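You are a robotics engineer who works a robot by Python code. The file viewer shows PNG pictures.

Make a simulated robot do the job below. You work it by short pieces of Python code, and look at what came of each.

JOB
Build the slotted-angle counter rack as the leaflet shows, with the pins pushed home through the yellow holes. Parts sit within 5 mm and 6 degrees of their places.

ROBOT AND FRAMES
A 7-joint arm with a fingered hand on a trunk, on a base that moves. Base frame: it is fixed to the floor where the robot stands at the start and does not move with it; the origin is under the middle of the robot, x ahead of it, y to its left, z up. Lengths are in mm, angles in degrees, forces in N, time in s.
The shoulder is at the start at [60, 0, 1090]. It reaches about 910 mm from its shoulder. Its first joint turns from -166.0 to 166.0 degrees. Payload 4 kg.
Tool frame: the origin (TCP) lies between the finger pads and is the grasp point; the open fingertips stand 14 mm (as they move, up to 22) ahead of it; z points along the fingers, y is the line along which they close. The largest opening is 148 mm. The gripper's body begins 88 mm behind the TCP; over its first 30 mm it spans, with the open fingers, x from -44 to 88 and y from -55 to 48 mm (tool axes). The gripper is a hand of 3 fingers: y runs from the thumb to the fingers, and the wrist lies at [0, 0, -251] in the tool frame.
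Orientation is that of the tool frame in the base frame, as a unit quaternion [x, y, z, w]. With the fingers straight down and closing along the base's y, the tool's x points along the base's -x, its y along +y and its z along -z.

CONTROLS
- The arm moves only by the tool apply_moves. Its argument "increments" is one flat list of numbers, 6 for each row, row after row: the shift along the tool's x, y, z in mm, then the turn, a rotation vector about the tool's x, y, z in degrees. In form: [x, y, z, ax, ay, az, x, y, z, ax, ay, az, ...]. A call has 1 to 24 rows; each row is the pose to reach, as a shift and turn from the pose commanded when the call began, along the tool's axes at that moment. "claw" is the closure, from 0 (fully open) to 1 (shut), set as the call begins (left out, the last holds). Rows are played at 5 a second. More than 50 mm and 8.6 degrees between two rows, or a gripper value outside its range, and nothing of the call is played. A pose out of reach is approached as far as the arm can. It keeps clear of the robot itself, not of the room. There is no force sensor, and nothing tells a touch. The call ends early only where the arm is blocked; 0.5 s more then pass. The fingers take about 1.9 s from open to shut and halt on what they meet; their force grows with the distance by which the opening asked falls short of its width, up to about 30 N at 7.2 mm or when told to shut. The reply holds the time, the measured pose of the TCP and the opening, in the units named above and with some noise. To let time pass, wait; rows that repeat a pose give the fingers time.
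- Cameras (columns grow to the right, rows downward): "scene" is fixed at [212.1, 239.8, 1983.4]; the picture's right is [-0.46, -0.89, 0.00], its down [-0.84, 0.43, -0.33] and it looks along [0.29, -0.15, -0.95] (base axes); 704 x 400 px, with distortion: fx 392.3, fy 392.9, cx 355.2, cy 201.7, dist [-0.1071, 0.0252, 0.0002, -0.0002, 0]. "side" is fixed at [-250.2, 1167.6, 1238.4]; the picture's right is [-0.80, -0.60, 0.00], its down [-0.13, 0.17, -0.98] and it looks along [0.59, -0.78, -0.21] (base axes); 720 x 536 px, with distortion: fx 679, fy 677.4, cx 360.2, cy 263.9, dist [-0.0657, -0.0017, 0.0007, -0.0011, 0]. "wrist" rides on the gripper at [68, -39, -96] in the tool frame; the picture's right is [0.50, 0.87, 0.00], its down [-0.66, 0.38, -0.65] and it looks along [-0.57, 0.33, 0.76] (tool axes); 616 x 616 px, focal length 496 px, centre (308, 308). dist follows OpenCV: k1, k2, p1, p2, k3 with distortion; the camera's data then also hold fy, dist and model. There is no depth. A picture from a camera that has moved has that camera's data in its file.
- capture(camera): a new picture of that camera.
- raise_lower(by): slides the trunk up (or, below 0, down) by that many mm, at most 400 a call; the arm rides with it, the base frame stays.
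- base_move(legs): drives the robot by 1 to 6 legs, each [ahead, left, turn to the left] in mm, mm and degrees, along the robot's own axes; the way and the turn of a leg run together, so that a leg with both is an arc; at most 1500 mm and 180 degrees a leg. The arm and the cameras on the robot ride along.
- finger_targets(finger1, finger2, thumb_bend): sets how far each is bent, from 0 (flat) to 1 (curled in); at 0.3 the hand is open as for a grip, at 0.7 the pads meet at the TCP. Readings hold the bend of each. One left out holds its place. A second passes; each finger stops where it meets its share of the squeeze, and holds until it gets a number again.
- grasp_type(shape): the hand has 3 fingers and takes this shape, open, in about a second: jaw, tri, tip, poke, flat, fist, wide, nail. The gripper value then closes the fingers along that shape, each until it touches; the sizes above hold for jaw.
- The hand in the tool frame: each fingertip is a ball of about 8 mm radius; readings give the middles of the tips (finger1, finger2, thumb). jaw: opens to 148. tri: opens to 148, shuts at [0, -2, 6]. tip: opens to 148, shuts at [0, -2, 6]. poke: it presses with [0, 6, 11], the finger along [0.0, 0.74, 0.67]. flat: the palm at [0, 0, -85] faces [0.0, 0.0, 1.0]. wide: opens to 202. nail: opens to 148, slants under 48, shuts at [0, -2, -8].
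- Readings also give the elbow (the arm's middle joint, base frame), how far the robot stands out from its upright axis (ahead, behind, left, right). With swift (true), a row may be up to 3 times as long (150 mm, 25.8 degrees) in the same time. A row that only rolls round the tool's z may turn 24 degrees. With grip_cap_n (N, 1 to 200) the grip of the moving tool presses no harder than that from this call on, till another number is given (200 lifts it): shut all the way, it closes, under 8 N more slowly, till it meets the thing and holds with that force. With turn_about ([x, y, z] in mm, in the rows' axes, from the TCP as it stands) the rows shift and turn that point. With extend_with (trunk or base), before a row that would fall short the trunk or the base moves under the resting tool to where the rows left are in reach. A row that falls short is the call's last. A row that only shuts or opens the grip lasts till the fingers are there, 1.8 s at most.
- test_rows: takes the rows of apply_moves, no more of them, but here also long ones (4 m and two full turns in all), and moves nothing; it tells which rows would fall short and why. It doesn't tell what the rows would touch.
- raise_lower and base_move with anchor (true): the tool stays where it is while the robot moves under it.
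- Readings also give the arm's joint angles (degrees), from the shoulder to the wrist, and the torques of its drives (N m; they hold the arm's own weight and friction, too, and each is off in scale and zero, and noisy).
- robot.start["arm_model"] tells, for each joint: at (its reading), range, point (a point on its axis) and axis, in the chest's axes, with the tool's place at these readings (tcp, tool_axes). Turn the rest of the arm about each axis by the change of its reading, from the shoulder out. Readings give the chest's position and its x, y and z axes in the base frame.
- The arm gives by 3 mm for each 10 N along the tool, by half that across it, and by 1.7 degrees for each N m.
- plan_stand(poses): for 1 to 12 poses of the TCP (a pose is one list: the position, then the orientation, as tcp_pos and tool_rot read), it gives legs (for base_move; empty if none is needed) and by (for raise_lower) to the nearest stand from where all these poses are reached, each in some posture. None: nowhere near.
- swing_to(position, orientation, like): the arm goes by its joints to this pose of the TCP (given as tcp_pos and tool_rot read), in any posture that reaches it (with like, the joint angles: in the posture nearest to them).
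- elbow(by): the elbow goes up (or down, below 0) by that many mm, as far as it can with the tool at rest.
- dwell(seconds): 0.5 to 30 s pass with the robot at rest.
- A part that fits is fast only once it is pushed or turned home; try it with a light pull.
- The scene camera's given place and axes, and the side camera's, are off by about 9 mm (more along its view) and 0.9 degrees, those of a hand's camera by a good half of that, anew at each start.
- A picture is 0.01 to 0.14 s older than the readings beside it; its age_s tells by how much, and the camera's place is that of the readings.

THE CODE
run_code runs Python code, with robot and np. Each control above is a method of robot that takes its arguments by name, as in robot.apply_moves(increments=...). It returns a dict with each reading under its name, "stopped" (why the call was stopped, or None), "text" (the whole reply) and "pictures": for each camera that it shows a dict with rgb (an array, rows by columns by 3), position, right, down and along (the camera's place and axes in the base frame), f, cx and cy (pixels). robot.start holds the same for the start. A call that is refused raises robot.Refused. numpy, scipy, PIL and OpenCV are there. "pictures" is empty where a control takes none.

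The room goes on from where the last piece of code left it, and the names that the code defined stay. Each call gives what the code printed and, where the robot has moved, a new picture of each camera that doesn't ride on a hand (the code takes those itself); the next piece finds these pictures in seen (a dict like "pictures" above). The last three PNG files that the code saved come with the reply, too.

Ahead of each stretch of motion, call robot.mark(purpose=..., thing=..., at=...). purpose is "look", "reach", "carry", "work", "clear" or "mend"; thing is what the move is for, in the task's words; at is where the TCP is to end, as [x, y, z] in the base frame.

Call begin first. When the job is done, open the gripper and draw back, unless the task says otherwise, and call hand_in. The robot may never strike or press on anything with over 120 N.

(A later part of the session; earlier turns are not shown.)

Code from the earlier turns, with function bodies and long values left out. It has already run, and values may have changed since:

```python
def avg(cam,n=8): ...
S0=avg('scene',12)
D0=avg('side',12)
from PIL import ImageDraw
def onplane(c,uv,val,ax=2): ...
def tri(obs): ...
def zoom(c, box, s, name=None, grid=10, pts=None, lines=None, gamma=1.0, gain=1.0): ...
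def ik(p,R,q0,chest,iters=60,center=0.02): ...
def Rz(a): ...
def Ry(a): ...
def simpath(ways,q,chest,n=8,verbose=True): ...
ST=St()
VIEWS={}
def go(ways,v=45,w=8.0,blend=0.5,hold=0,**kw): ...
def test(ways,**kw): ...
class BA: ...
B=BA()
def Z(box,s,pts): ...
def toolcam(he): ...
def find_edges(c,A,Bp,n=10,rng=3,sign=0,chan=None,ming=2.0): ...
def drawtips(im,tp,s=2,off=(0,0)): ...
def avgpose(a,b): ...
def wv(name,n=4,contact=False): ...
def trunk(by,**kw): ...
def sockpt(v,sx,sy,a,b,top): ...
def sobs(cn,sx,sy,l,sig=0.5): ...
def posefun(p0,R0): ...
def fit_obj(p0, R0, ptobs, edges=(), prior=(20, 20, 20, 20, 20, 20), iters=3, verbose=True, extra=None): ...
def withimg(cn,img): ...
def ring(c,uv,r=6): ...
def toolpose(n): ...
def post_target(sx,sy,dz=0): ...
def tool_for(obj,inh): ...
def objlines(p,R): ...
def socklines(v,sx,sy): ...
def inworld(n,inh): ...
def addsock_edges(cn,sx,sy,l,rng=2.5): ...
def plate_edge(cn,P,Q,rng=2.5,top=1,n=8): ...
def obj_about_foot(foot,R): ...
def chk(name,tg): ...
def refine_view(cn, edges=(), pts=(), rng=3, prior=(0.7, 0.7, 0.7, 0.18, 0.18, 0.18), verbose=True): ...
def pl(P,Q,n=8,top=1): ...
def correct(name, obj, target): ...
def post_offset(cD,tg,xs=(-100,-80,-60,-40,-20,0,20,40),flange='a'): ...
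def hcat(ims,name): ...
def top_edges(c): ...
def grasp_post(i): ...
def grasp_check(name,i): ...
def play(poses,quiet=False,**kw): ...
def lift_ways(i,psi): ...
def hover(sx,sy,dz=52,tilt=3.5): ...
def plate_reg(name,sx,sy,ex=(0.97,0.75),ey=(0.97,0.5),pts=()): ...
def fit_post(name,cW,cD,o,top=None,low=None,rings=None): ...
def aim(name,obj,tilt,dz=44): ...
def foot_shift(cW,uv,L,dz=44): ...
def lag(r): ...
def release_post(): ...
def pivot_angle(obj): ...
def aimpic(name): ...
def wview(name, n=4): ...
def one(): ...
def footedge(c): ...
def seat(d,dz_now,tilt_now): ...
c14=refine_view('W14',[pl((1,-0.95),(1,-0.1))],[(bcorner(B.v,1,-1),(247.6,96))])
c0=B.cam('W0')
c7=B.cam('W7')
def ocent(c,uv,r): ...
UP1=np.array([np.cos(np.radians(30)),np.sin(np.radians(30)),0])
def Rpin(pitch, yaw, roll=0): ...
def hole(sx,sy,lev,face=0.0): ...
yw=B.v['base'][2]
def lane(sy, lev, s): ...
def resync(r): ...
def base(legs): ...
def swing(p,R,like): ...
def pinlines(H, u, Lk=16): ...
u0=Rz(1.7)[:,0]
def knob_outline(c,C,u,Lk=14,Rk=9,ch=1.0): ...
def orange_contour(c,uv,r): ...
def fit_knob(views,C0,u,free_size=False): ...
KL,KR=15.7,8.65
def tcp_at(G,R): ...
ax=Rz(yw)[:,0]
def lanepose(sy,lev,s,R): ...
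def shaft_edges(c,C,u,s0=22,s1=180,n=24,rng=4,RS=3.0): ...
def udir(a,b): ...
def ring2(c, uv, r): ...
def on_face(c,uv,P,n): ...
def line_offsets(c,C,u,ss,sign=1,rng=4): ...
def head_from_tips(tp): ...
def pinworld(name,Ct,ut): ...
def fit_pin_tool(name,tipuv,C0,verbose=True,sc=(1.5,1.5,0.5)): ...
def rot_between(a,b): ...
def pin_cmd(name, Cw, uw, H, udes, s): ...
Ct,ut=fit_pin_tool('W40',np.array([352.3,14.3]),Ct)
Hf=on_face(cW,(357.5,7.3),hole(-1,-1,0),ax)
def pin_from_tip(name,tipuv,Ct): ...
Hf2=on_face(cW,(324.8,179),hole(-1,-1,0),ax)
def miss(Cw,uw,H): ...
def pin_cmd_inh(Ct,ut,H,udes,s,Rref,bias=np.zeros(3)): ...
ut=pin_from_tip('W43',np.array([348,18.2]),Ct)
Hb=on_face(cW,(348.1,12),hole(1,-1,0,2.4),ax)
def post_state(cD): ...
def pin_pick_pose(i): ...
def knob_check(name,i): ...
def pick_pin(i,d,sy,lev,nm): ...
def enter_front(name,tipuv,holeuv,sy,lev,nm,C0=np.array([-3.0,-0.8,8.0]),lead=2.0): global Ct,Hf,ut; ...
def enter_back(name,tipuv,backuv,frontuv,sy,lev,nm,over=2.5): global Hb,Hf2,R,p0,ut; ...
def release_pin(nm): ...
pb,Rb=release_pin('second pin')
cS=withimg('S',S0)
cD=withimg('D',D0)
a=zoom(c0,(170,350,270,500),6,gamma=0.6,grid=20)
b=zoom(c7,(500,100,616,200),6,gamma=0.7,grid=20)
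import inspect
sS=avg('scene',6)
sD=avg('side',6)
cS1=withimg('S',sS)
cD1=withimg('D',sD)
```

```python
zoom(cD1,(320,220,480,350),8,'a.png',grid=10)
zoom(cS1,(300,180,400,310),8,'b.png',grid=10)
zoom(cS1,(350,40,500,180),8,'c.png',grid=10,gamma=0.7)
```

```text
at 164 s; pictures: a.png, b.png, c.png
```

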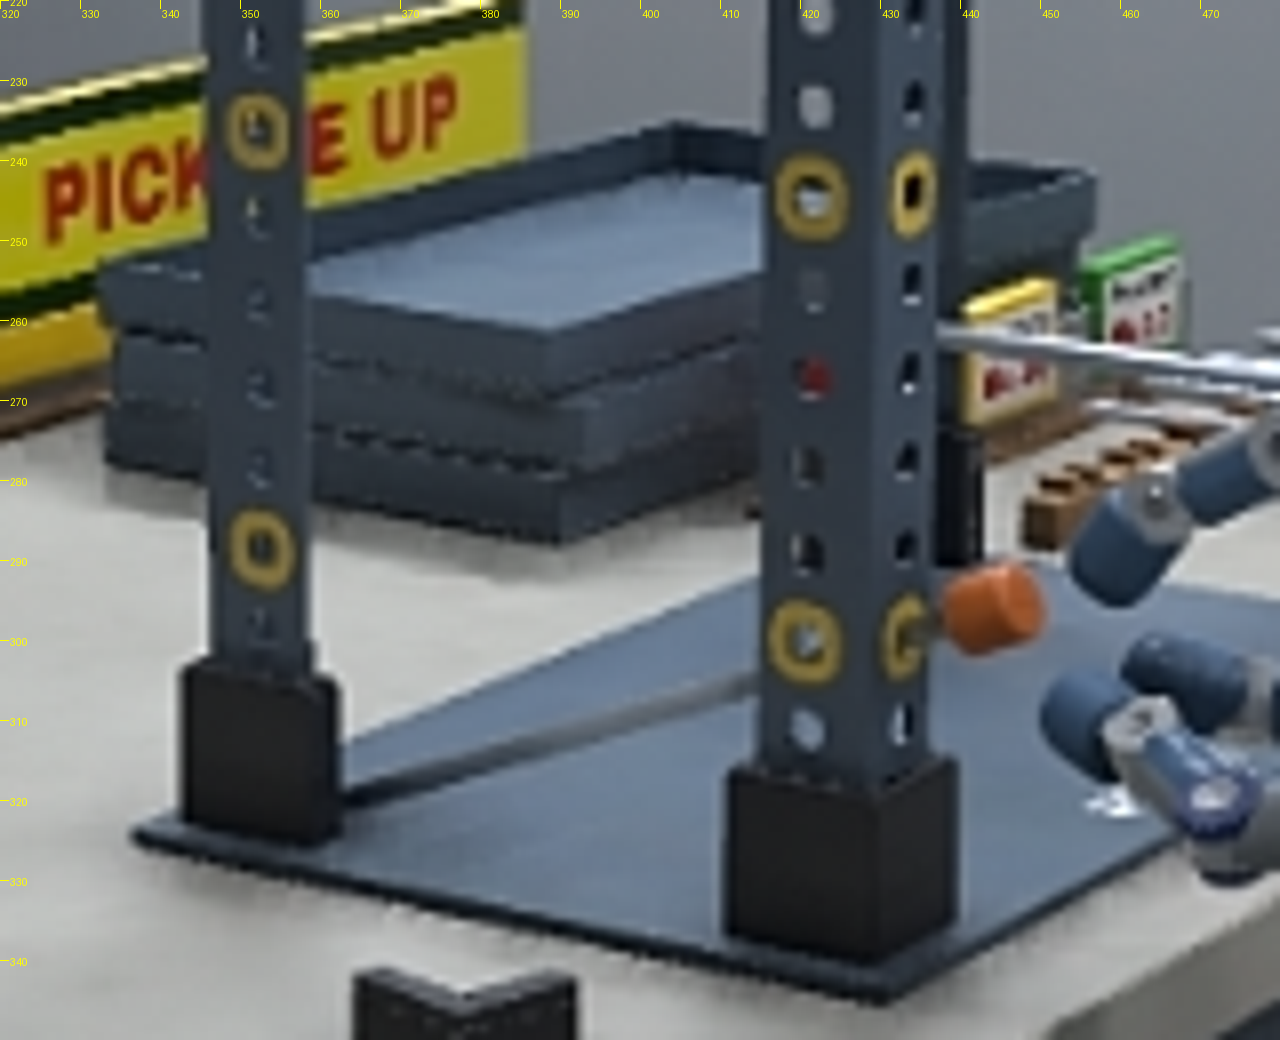

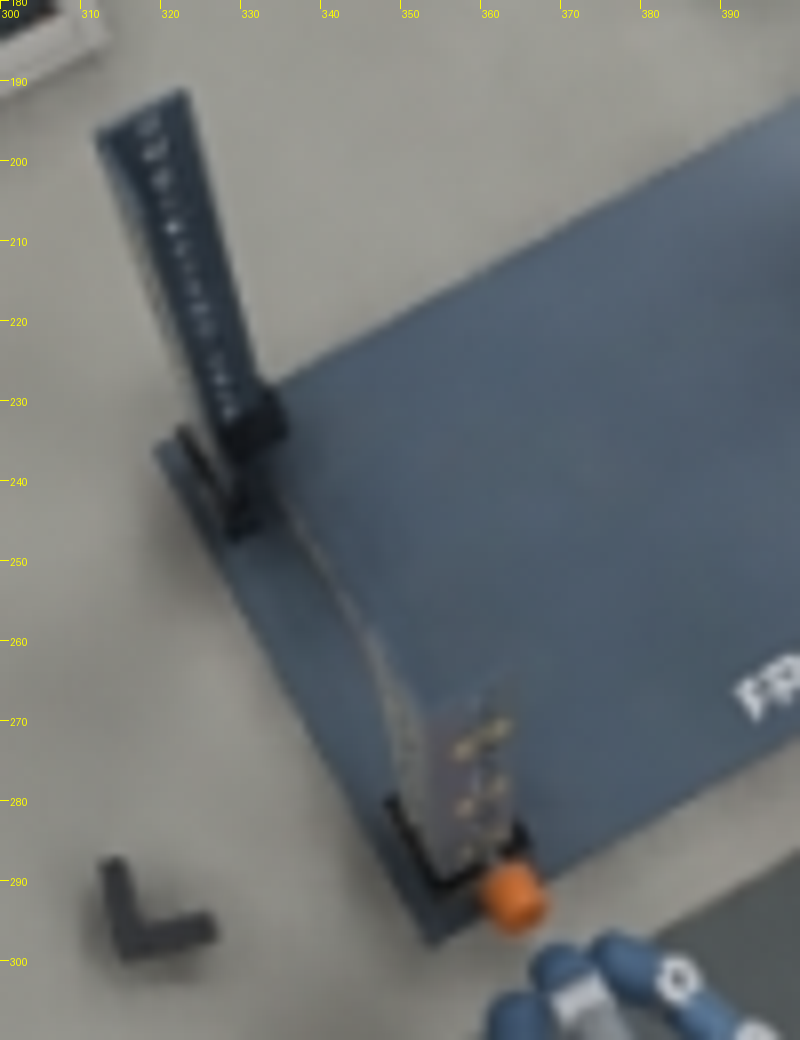

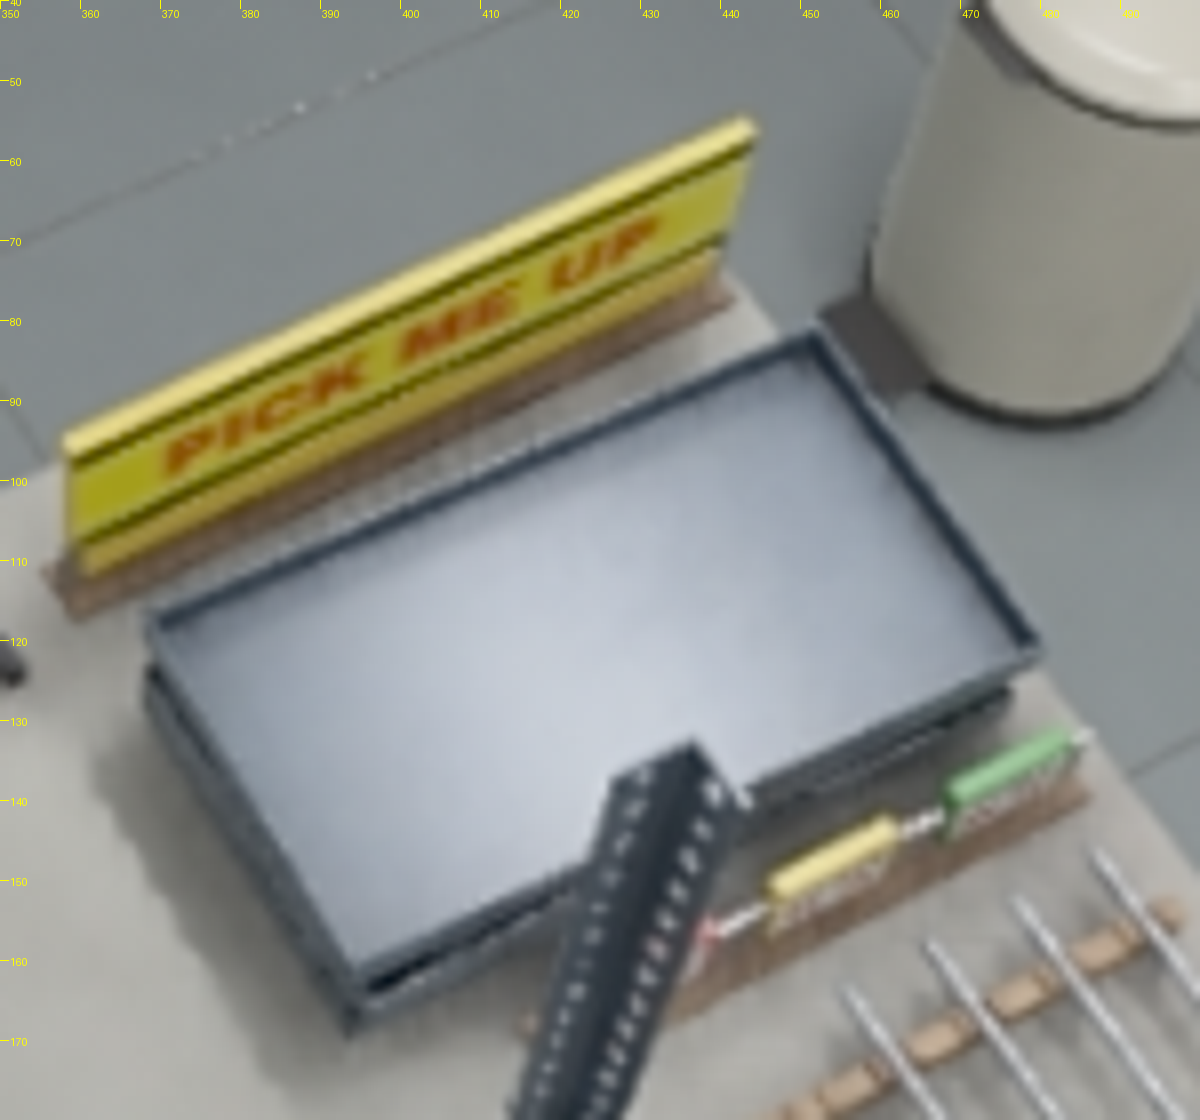

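```python
c51=wv('W51')
ims=[zoom(B.cam(n),(0,0,616,616),1,None,grid=50) for n in ['W49','W50','W51']]
hcat(ims).save('a.png')
zoom(B.cam('W51'),(200,0,460,330),4,'b.png',grid=10)
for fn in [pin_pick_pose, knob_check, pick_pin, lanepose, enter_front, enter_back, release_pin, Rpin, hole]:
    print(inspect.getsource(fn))
for n in ['W48','W49','W50','W51']: print(n,VIEWS[n]['cmd'][0],VIEWS[n]['rd'][0])
```

```text
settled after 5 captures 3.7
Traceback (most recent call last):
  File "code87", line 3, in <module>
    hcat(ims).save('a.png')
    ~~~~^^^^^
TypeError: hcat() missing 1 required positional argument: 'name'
at 164 s; pictures: none, as the robot has not moved
```

```python
hcat(ims,'a.png')
zoom(B.cam('W51'),(200,0,460,330),4,'b.png',grid=10)
for n in ['W48','W49','W50','W51']: print(n,VIEWS[n]['cmd'][0],VIEWS[n]['rd'][0])
```

```text
W48 [114.18 174.31 927.45] [111.9 174.3 926.7]
W49 [294.65 178.08 931.03] [294.9 177.9 931. ]
W50 [323.74 179.5  928.9 ] [322.5 180.2 930.1]
W51 [277.75 178.31 932.9 ] [278.9 177.  931.6]
at 164 s; pictures: a.png, b.png
```

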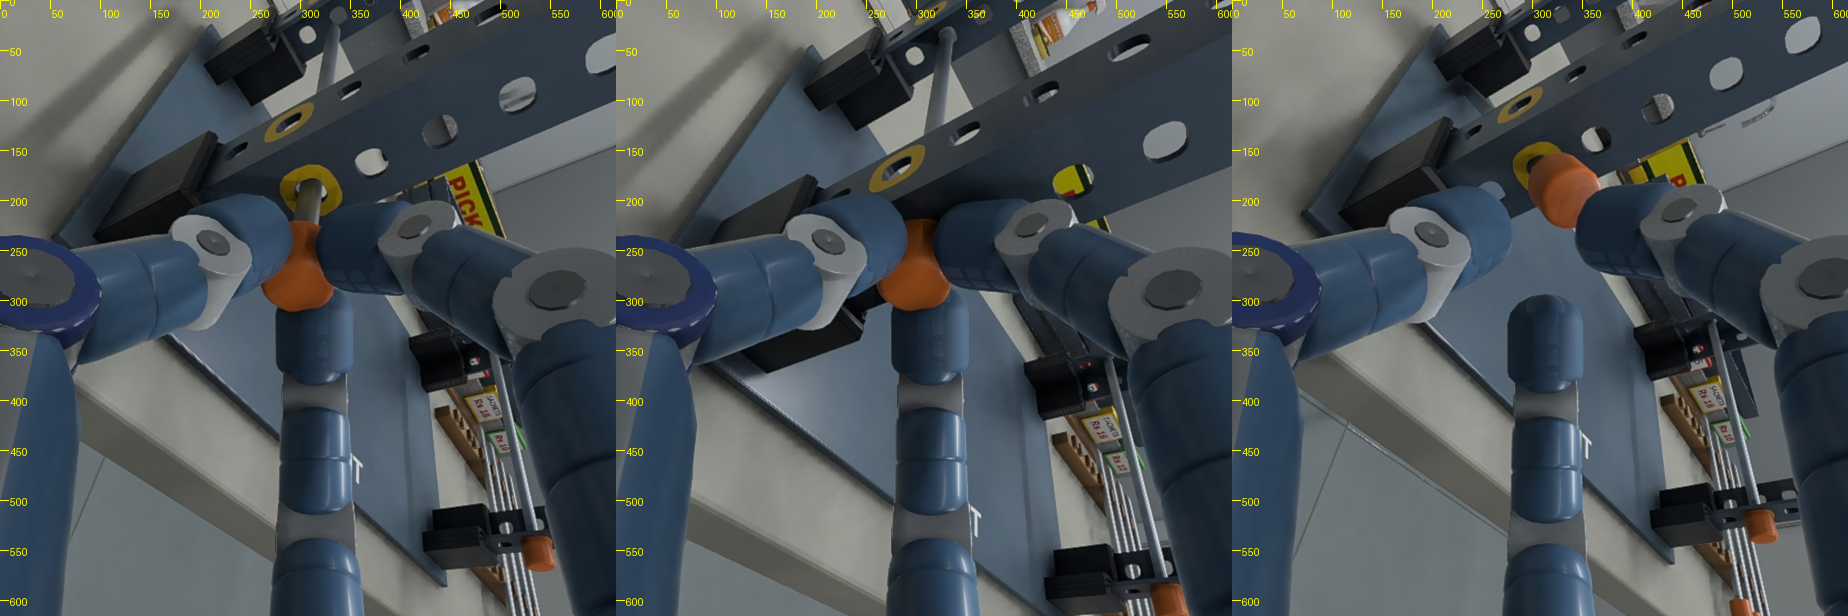

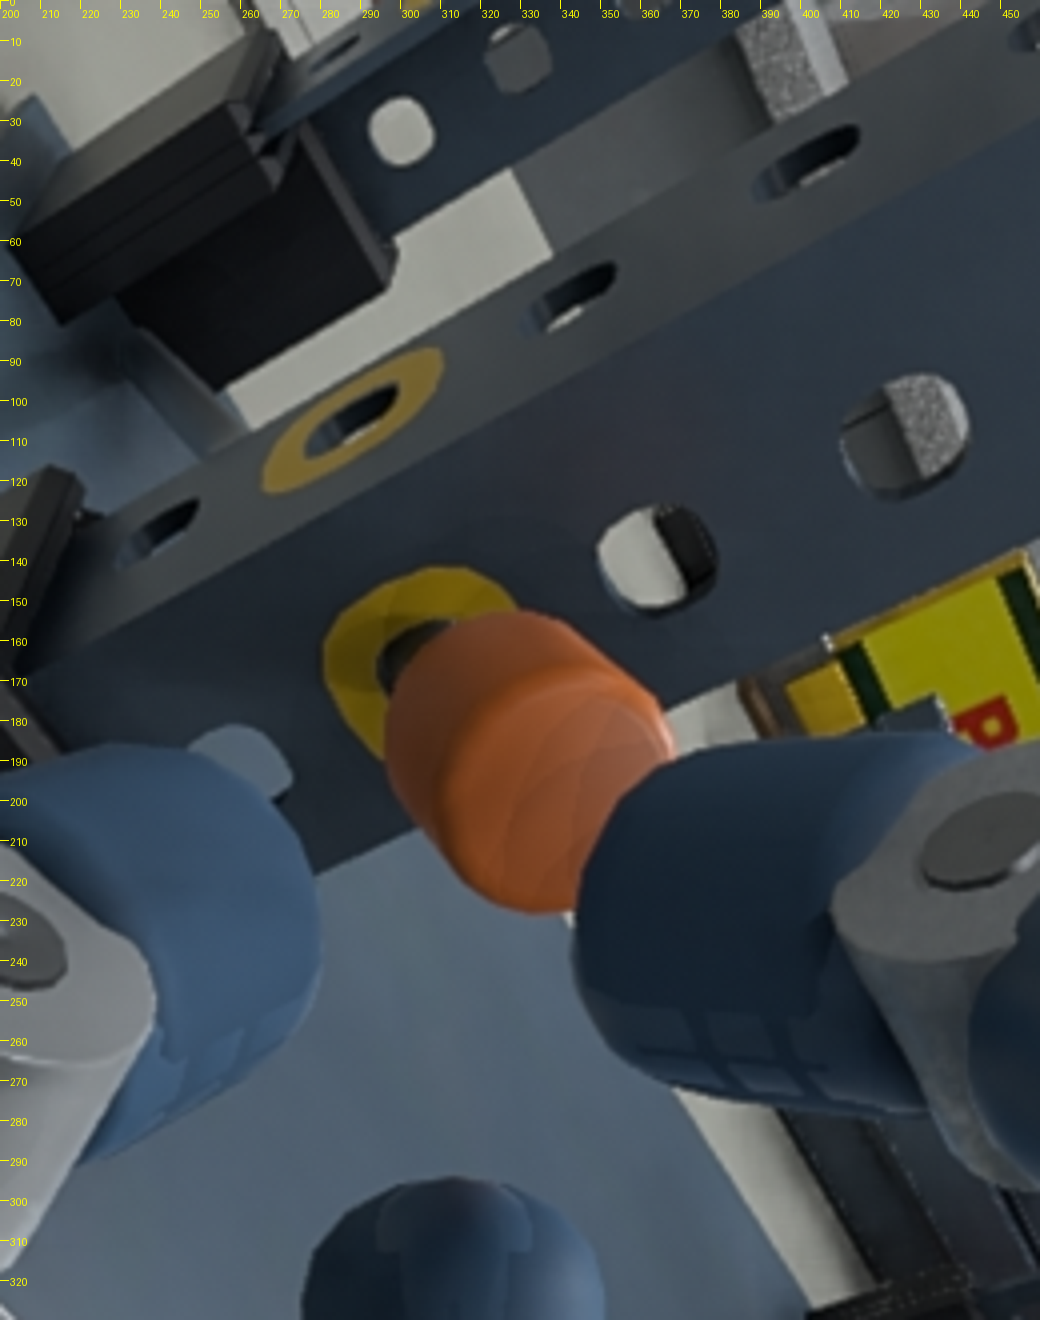

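```python
a=zoom(B.cam('W50'),(270,0,400,130),7,None,grid=10,gamma=0.7)
b=zoom(B.cam('W51'),(200,40,330,170),7,None,grid=10,gamma=0.6)
hcat([a,b],'a.png')
print(KL,KR,UP1,ax,yw,u0,Ct,ut)
print(hole(-1,1,0),hole(1,1,0,2.4),Hf,Hf2,Hb)
print(ST.p,ST.R,ST.last['fingertips'],ST.last['joint angles'])
```

```text
15.7 8.65 [0.87 0.5  0.  ] [1.   0.03 0.  ] 1.4836179870985966 [1.   0.03 0.  ] [-3.08 -1.08  8.03] [0.1  0.04 0.99]
[337.05 180.08 926.62] [514.79 184.68 926.62] [337.09 178.54 928.09] [337.07 179.1  926.47] [514.8  184.3  926.33]
[277.75 178.31 932.9 ] [[ 0.07  0.06  1.  ]
 [ 0.5  -0.87  0.02]
 [ 0.86  0.5  -0.09]] [[14.9, 8.8, 6.3], [-16.6, 8.5, 5.3], [0.3, -18.1, 5.6]] [-11.2, 79.7, 34.2, 76.2, 18.5, -69.9, 20.1]
at 164 s; pictures: a.png
```

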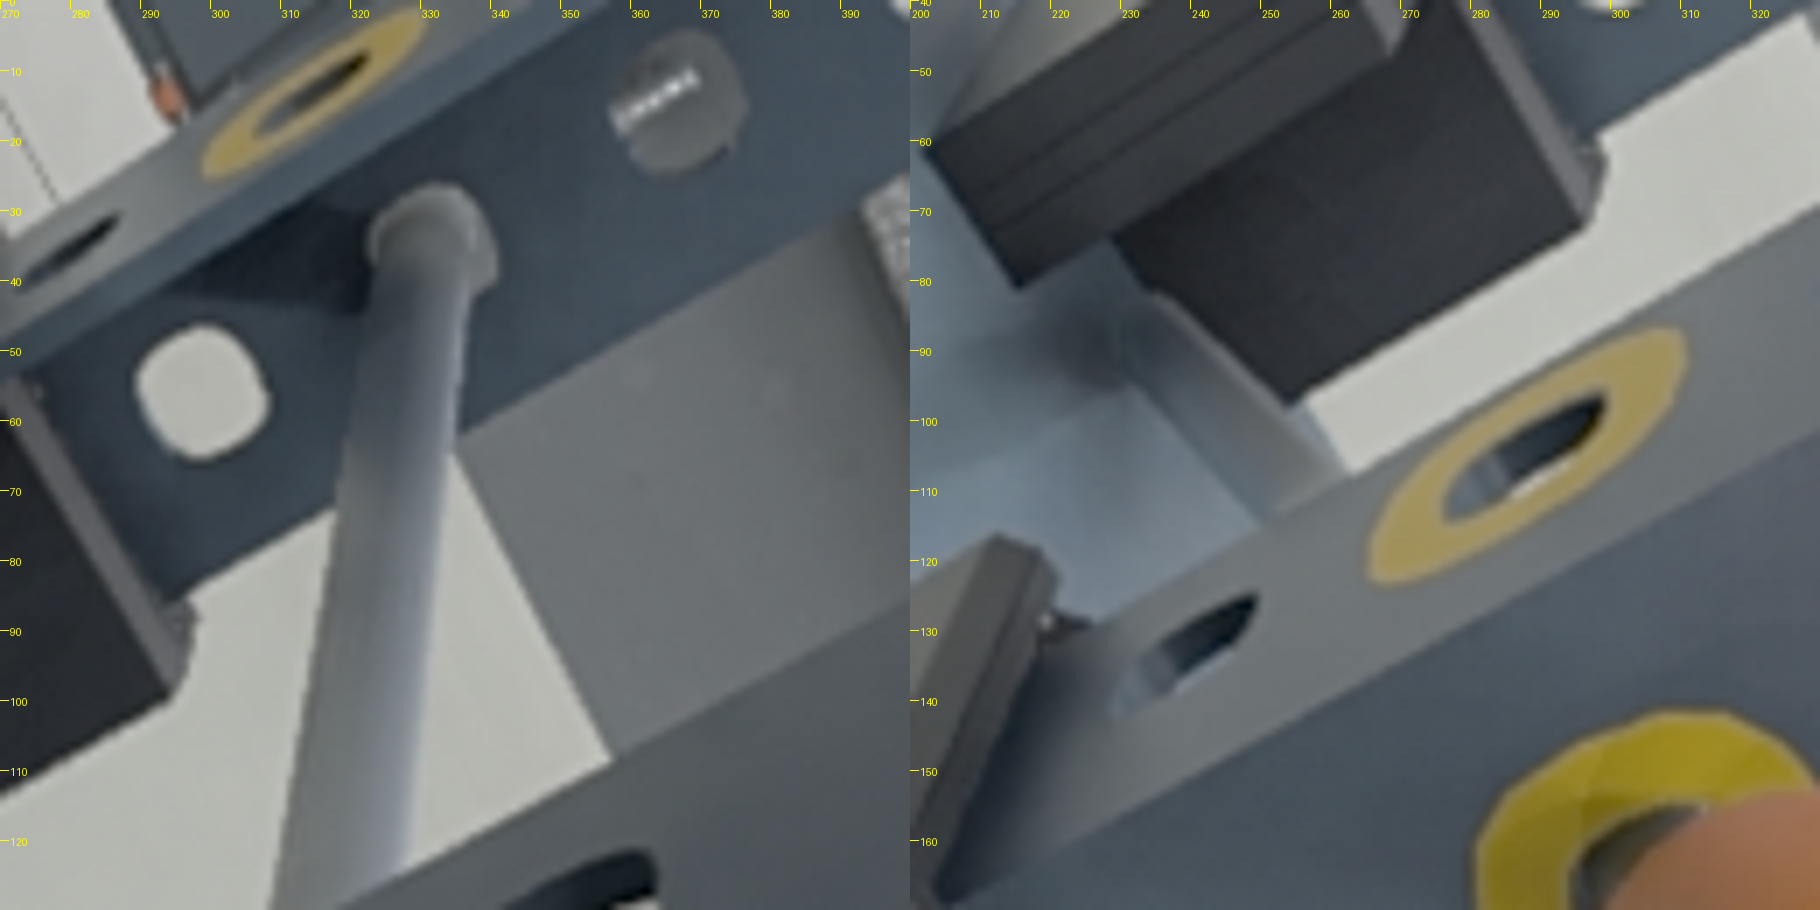

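```python
c51=B.cam('W51')
Hl=np.array([337.07,179.1,926.47])
# first guess
Xg,e=tri([(c51,np.array([331.,190.])),(cD1,np.array([444.3,296.])),(cS1,np.array([364.2,292.3]))]); print(Xg,e)
tipg=onplane(c51,np.array([230.5,87.]),858.5); print('tip',tipg,np.linalg.norm(tipg-Xg))
ug=(tipg-Xg)/np.linalg.norm(tipg-Xg)
x,e=fit_knob([(c51,np.array([331.,190.]),50),(cD1,np.array([444.3,296.]),12)],Xg,ug); print(x,e)
Cm=x
um=(Hl+ax*1.2+[0,0,-1.0]-Cm); um/=np.linalg.norm(um); print('via hole',um,np.degrees(np.arcsin(um[2])),Cm+um*203)
um2=(tipg-Cm)/np.linalg.norm(tipg-Cm); print('via tip',um2,np.degrees(np.arcsin(um2[2])),miss(Cm,um2,Hl))
print('head centre before flange',(Hl-Cm)@ax)
im=zoom(c51,(200,50,400,250),5,None,grid=10,lines=[np.array([Cm,Cm+um2*203])],gamma=0.7)
d=ImageDraw.Draw(im); h=knob_outline(c51,Cm,um2,KL,KR)[:,0]; d.line([tuple(p) for p in (np.r_[h,h[:1]]-[200,50])*5],fill=(255,0,255)); im.save('a.png')
zoom(cD1,(340,270,460,340),10,'b.png',grid=10,pts=np.array([Cm,Cm+um2*203,Hl]))
```

```text
[315.51 179.09 936.27] [array([ 0.5, -2.4]), array([-0.1,  0.2]), array([0.3, 0.1])]
tip [495.25 182.62 858.5 ] 195.86869566198536
[315.11 180.8  935.83] 6.974725037167661
via hole [ 0.91 -0.07 -0.41] -24.05113461966115 [500.   167.48 853.1 ]
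via tip [ 0.92  0.01 -0.39] -23.232917738974862 [-0.05  1.92 -0.04]
head centre before flange 21.913039435378167
at 164 s; pictures: a.png, b.png
```

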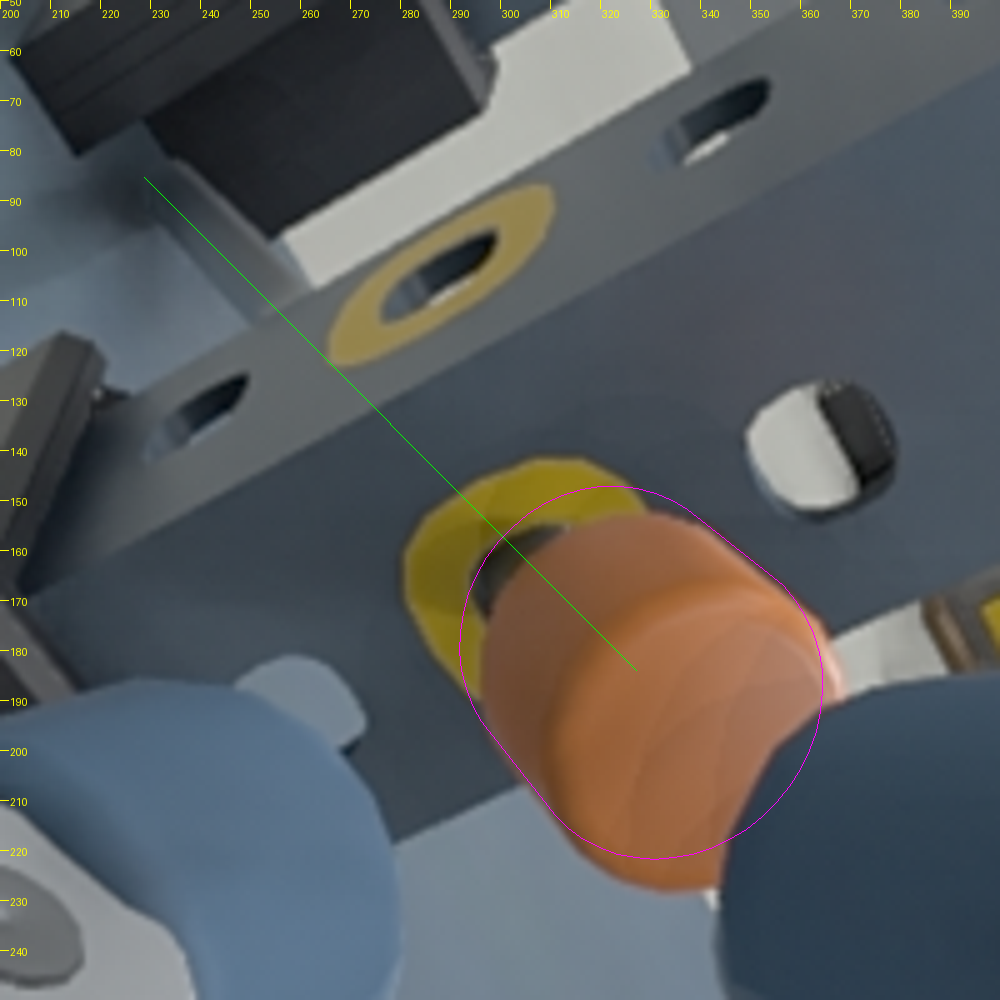

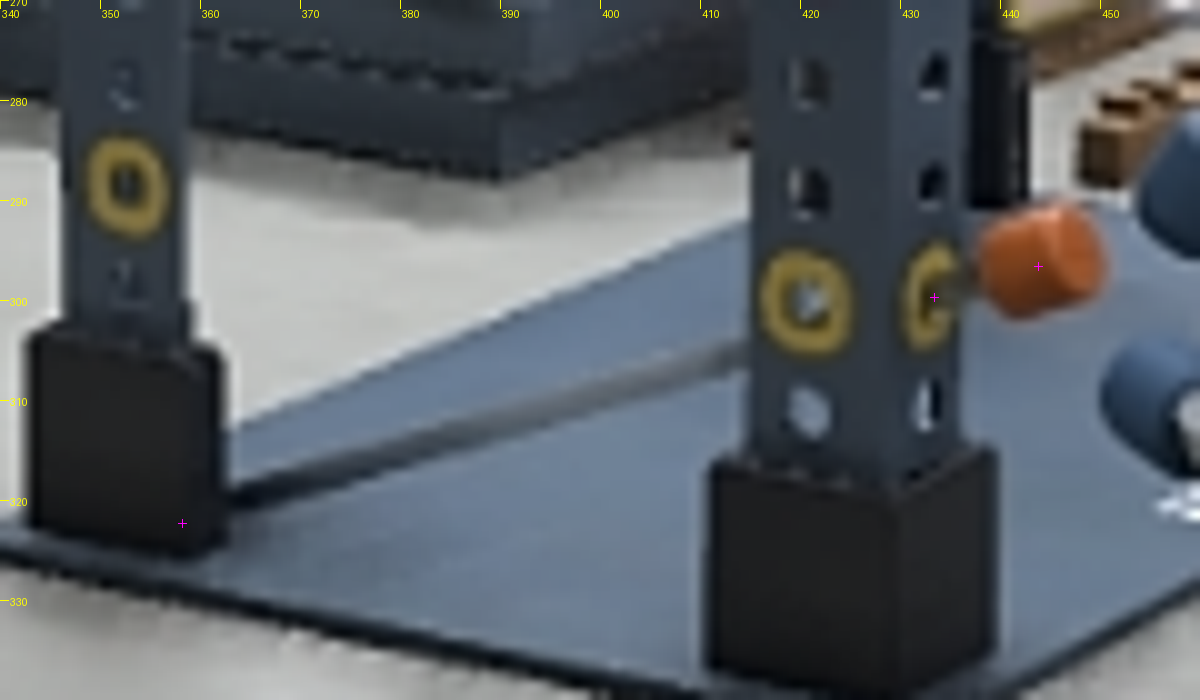

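```python
Cm=np.array([315.4,179.0,936.2]); um=Rz(yw)@Ry(23)[:,0]
Rm=Rpin(25,yw); Gm=Cm-um*1.2
pm=tcp_at(Gm,Rm)
robot.mark(purpose='mend',thing='left low pin that slid out of the back hole',at=list(np.round(pm)))
r=go([(pm-Rm[:,2]*26,Rm)],v=20,w=6,claw=0.82)
print(r['fingertips'])
c52=wv('W52'); c52=B.cam('W52')
im=zoom(c52,(200,100,440,340),4,None,grid=10,lines=[np.array([Cm,Cm+um*203])],gamma=0.8)
d=ImageDraw.Draw(im); h=knob_outline(c52,Cm,um,KL,KR)[:,0]; d.line([tuple(p) for p in (np.r_[h,h[:1]]-[200,100])*4],fill=(255,0,255)); im.save('a.png')
```

```text
t=165.4 stop=None tcp=[284.5 177.2 950.1] err=[-0.8  -1.02 -0.09] rot_err=[-0.24  0.06 -0.01] w=27.2 q=[ -8.  70.  40.  77.  42. -51.   1.]
[[19.7, 10.4, 6.4], [-17.8, 10.1, 6.0], [0.0, -22.6, 5.9]]
settled after 2 captures 1.7
at 165 s; pictures: scene, side, a.png
```

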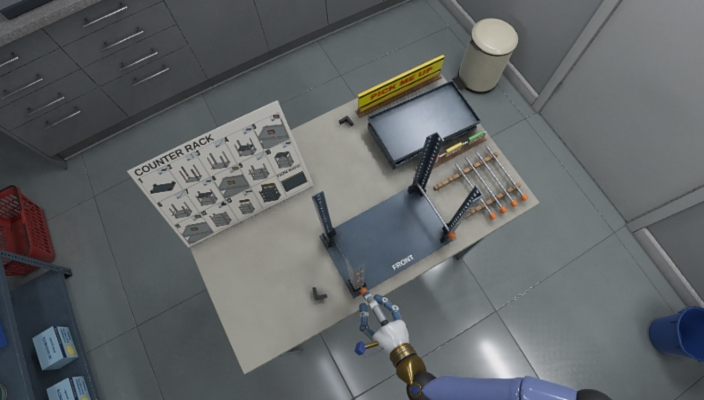

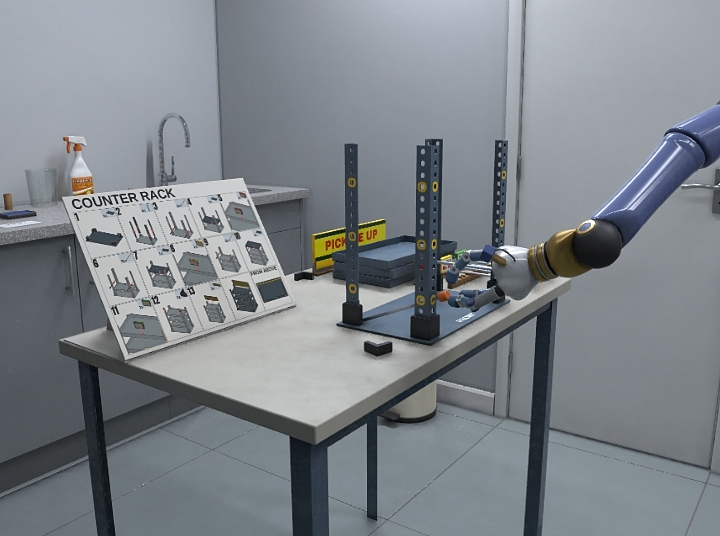

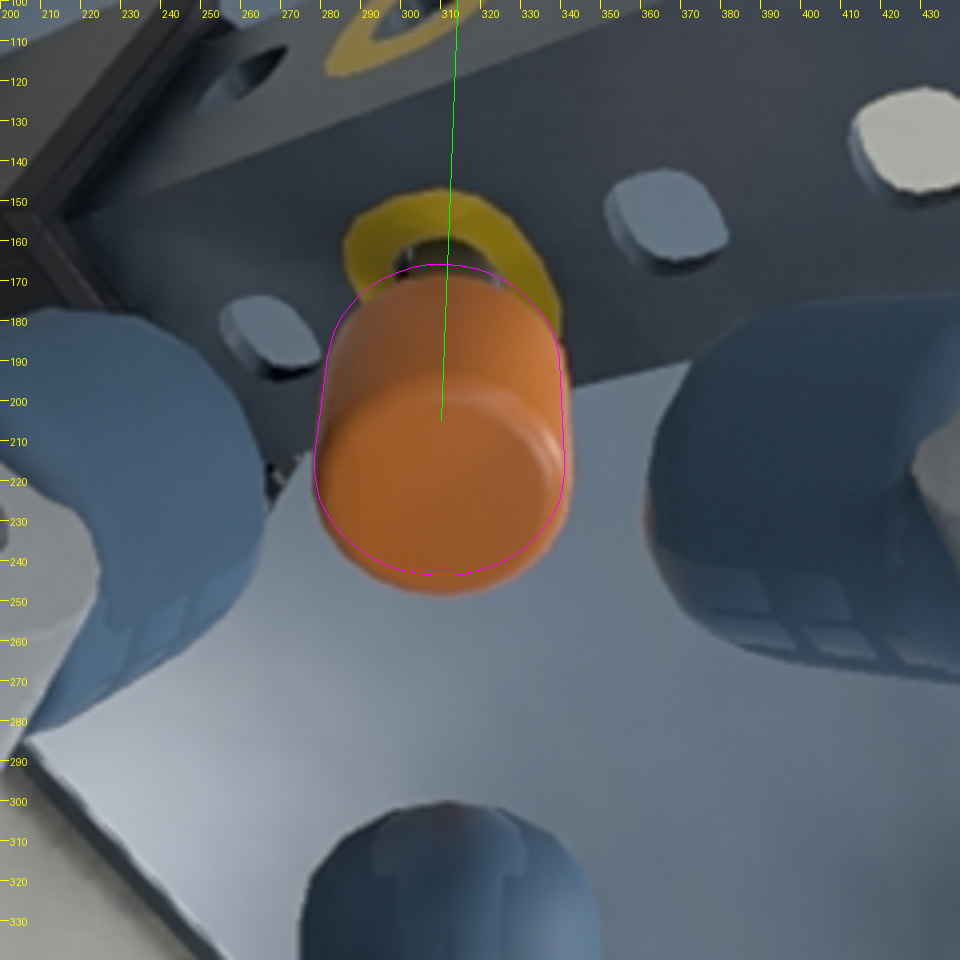

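```python
Cm=Cm-um*1.6; pm=tcp_at(Cm-um*1.2,Rm)
r=go([(pm,Rm)],v=13)
r=play([(pm,Rm)],claw=1.0); print(r['fingertips'])
A=Hl+ax*1.2+[0,0,-1.0]
def arc(pitch,dist):
    u=Rz(yw)@Ry(pitch)[:,0]; Rd=rot_between(um,u); return A-u*dist+Rd@(pm-Cm),Rd@Rm
d0=np.linalg.norm(A-Cm); print(d0)
ps=[arc(23,d0+4),arc(22.5,d0+10),arc(19,37.5),arc(14,37.5),arc(9,37.5),arc(4,37.5),arc(0.5,37.5),arc(-0.45,37.5)]
r=play(ps)
wv('W53'); cW=B.cam('W53')
a=zoom(cW,(0,0,616,616),1.5,None,grid=50); b=zoom(cW,(270,0,400,130),7,None,grid=10,gamma=0.7); hcat([a,b],'a.png')
```

```text
t=166.4 stop=None tcp=[307.3 179.  938.8] err=[-0.09  0.21 -1.03] rot_err=[-0.24  0.06 -0.01] w=27.2 q=[ -9.  73.  38.  70.  43. -48.  -2.]
t=167.5 stop=None tcp=[307.3 179.1 938.8] err=[-0.09  0.31 -1.03] rot_err=[-0.06 -0.02 -0.03] w=13.8 q=[ -9.  73.  38.  70.  43. -48.  -2.]
[[11.0, 5.7, 5.7], [-12.3, 6.7, 5.3], [-0.1, -13.4, 4.8]]
26.86069951792738
t=169.5 stop=None tcp=[292.2 177.9 925. ] err=[-1.39 -0.07 -0.33] rot_err=[ 0.18  0.01 -0.06] w=14.7 q=[-13.  83.  32.  70.  15. -69.  23.]
settled after 2 captures 2.6
at 170 s; pictures: scene, side, a.png
```

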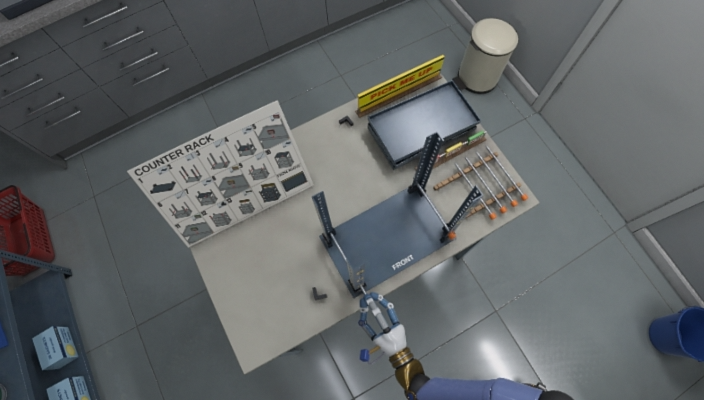

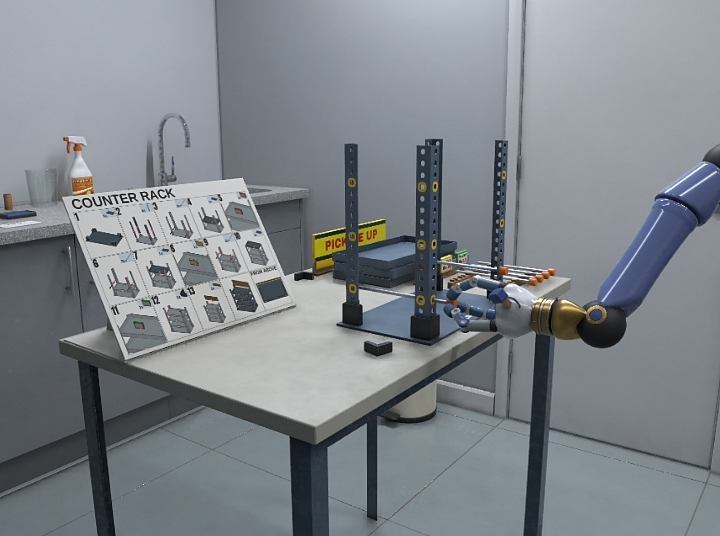

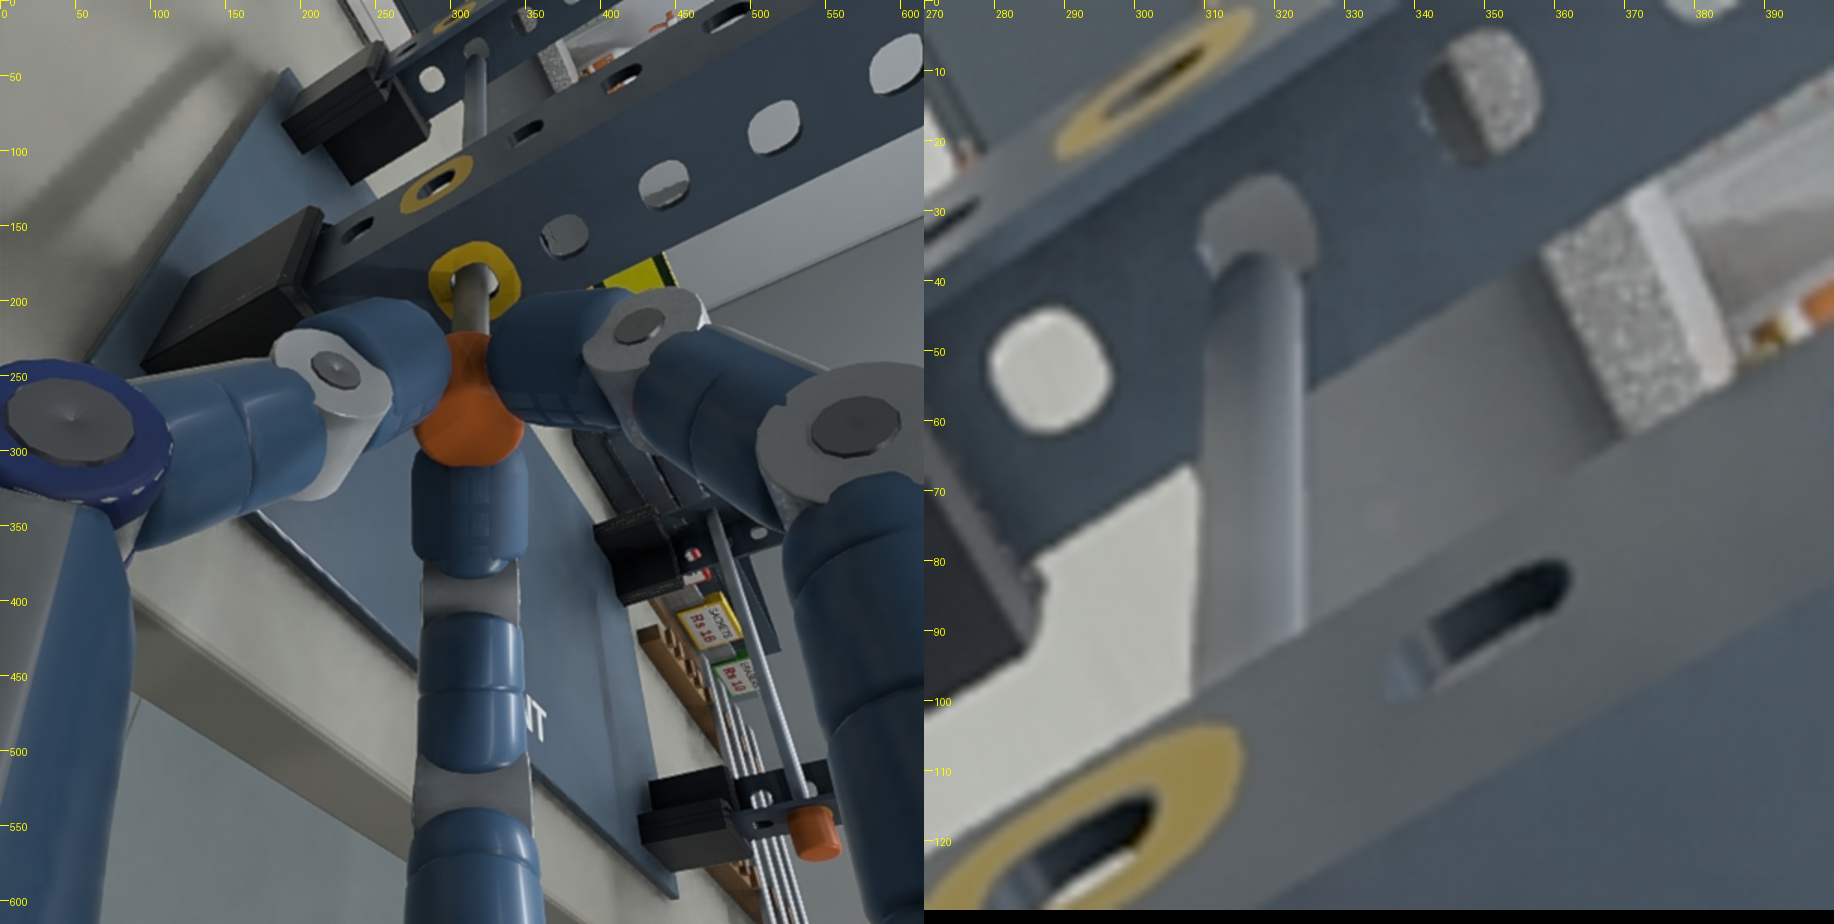

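```python
c=toolcam(B.v['he']); c['f32']=VIEWS['W53']['f32']
Ct,ut=fit_pin_tool('W53',np.array([317.2,37.6]),np.array([-0.8,0.0,7.5]))
Cw,uw=pinworld('W53',Ct,ut)
im=zoom(c,(250,140,380,330),6,None,grid=10,gamma=0.8)
d=ImageDraw.Draw(im); h=knob_outline(c,Ct,ut,KL,KR)[:,0]; d.line([tuple(p) for p in (np.r_[h,h[:1]]-[250,140])*6],fill=(255,0,255)); im.save('a.png')
Hb=on_face(cW,(317.6,33.7),hole(1,1,0,2.4),ax); Hf2=on_face(cW,(316.3,187.3),hole(-1,1,0),ax)
print('back',Hb,'miss',miss(Cw,uw,Hb),'front',Hf2,'miss',miss(Cw,uw,Hf2),'s',((Hf2-Cw)@ax-8).round(1))
```

```text
pin in tool: head [-0.63  0.7   7.49] angles [2.04 0.56] R 3.5 n 27 tip res [ 0.32 -0.  ]
head [300.4  177.21 924.77] tip [503.27 184.25 926.52] pitch up 0.5 yaw 1.99
back [514.81 183.9  926.17] miss [-0.02  0.75  0.45] front [337.08 178.72 925.93] miss [ 0.01 -0.24 -0.85] s 28.7
at 170 s; pictures: a.png
```

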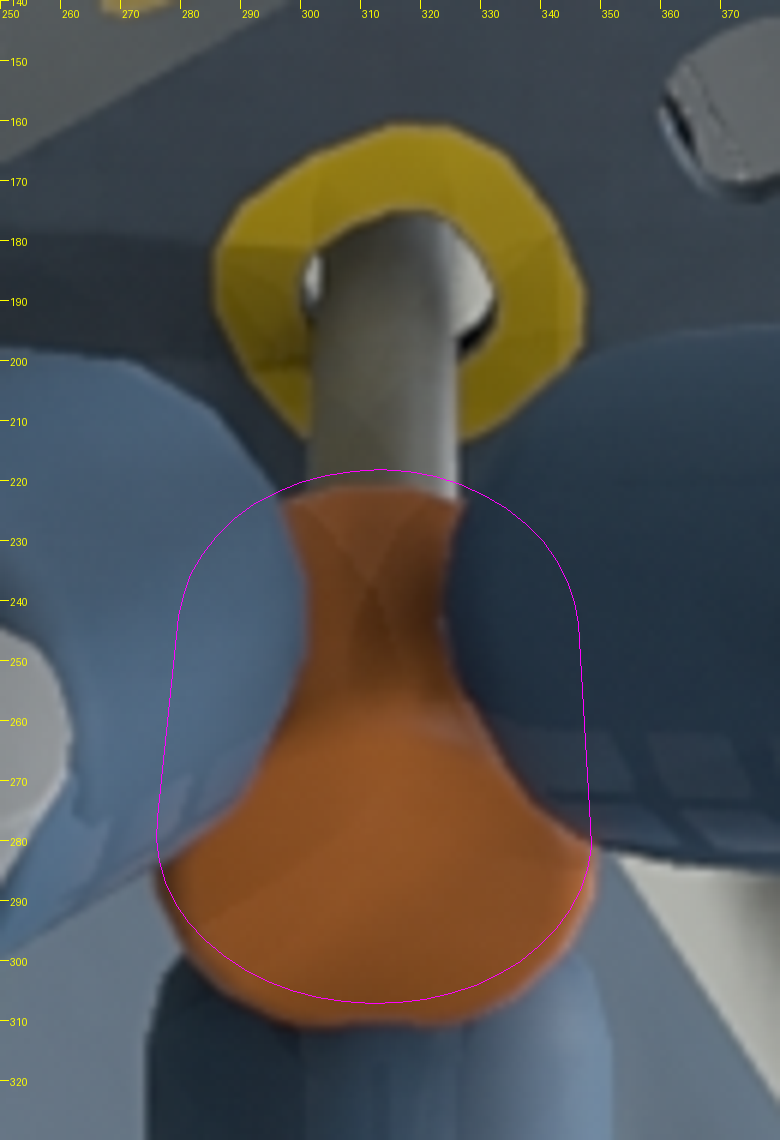

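```python
Ct=np.array([-0.7,0.7,6.6])
ok=enter_back('W53',(317.2,37.6),(317.6,33.7),(316.3,187.3),1,0,'left low pin',over=2.0)
wv('W54',contact=True); cW=B.cam('W54')
a=zoom(cW,(0,0,616,616),1.5,None,grid=50); b=zoom(cW,(270,0,400,130),7,None,grid=10,gamma=0.7); hcat([a,b],'a.png')
zoom(withimg('D',avg('side',4)),(330,260,470,340),9,'b.png')
```

```text
head [299.51 177.15 924.73] tip [502.37 184.5  926.48] pitch up 0.49 yaw 2.08
back [514.81 183.9  926.17] miss [-0.03  1.05  0.41] front [337.08 178.72 925.93] miss [ 0.01 -0.21 -0.88] s 29.6
t=170.6 stop=None tcp=[313.  178.1 925.3] err=[-2.17 -1.02  0.47] rot_err=[-0.15 -0.17 -0.19] w=14.7 q=[-14.  86.  31.  62.  15. -66.  21.]
t=171.4 stop=None tcp=[321.8 180.  925.3] err=[-3.37  0.59  0.33] rot_err=[-0.09 -0.02  0.02] w=14.8 q=[-15.  87.  31.  59.  16. -64.  21.]
[1.07, -32.35, 2.65, -6.2, -0.8, -0.23, 0.0]
settled after 2 captures 3.8
at 171 s; pictures: scene, side, a.png, b.png
```

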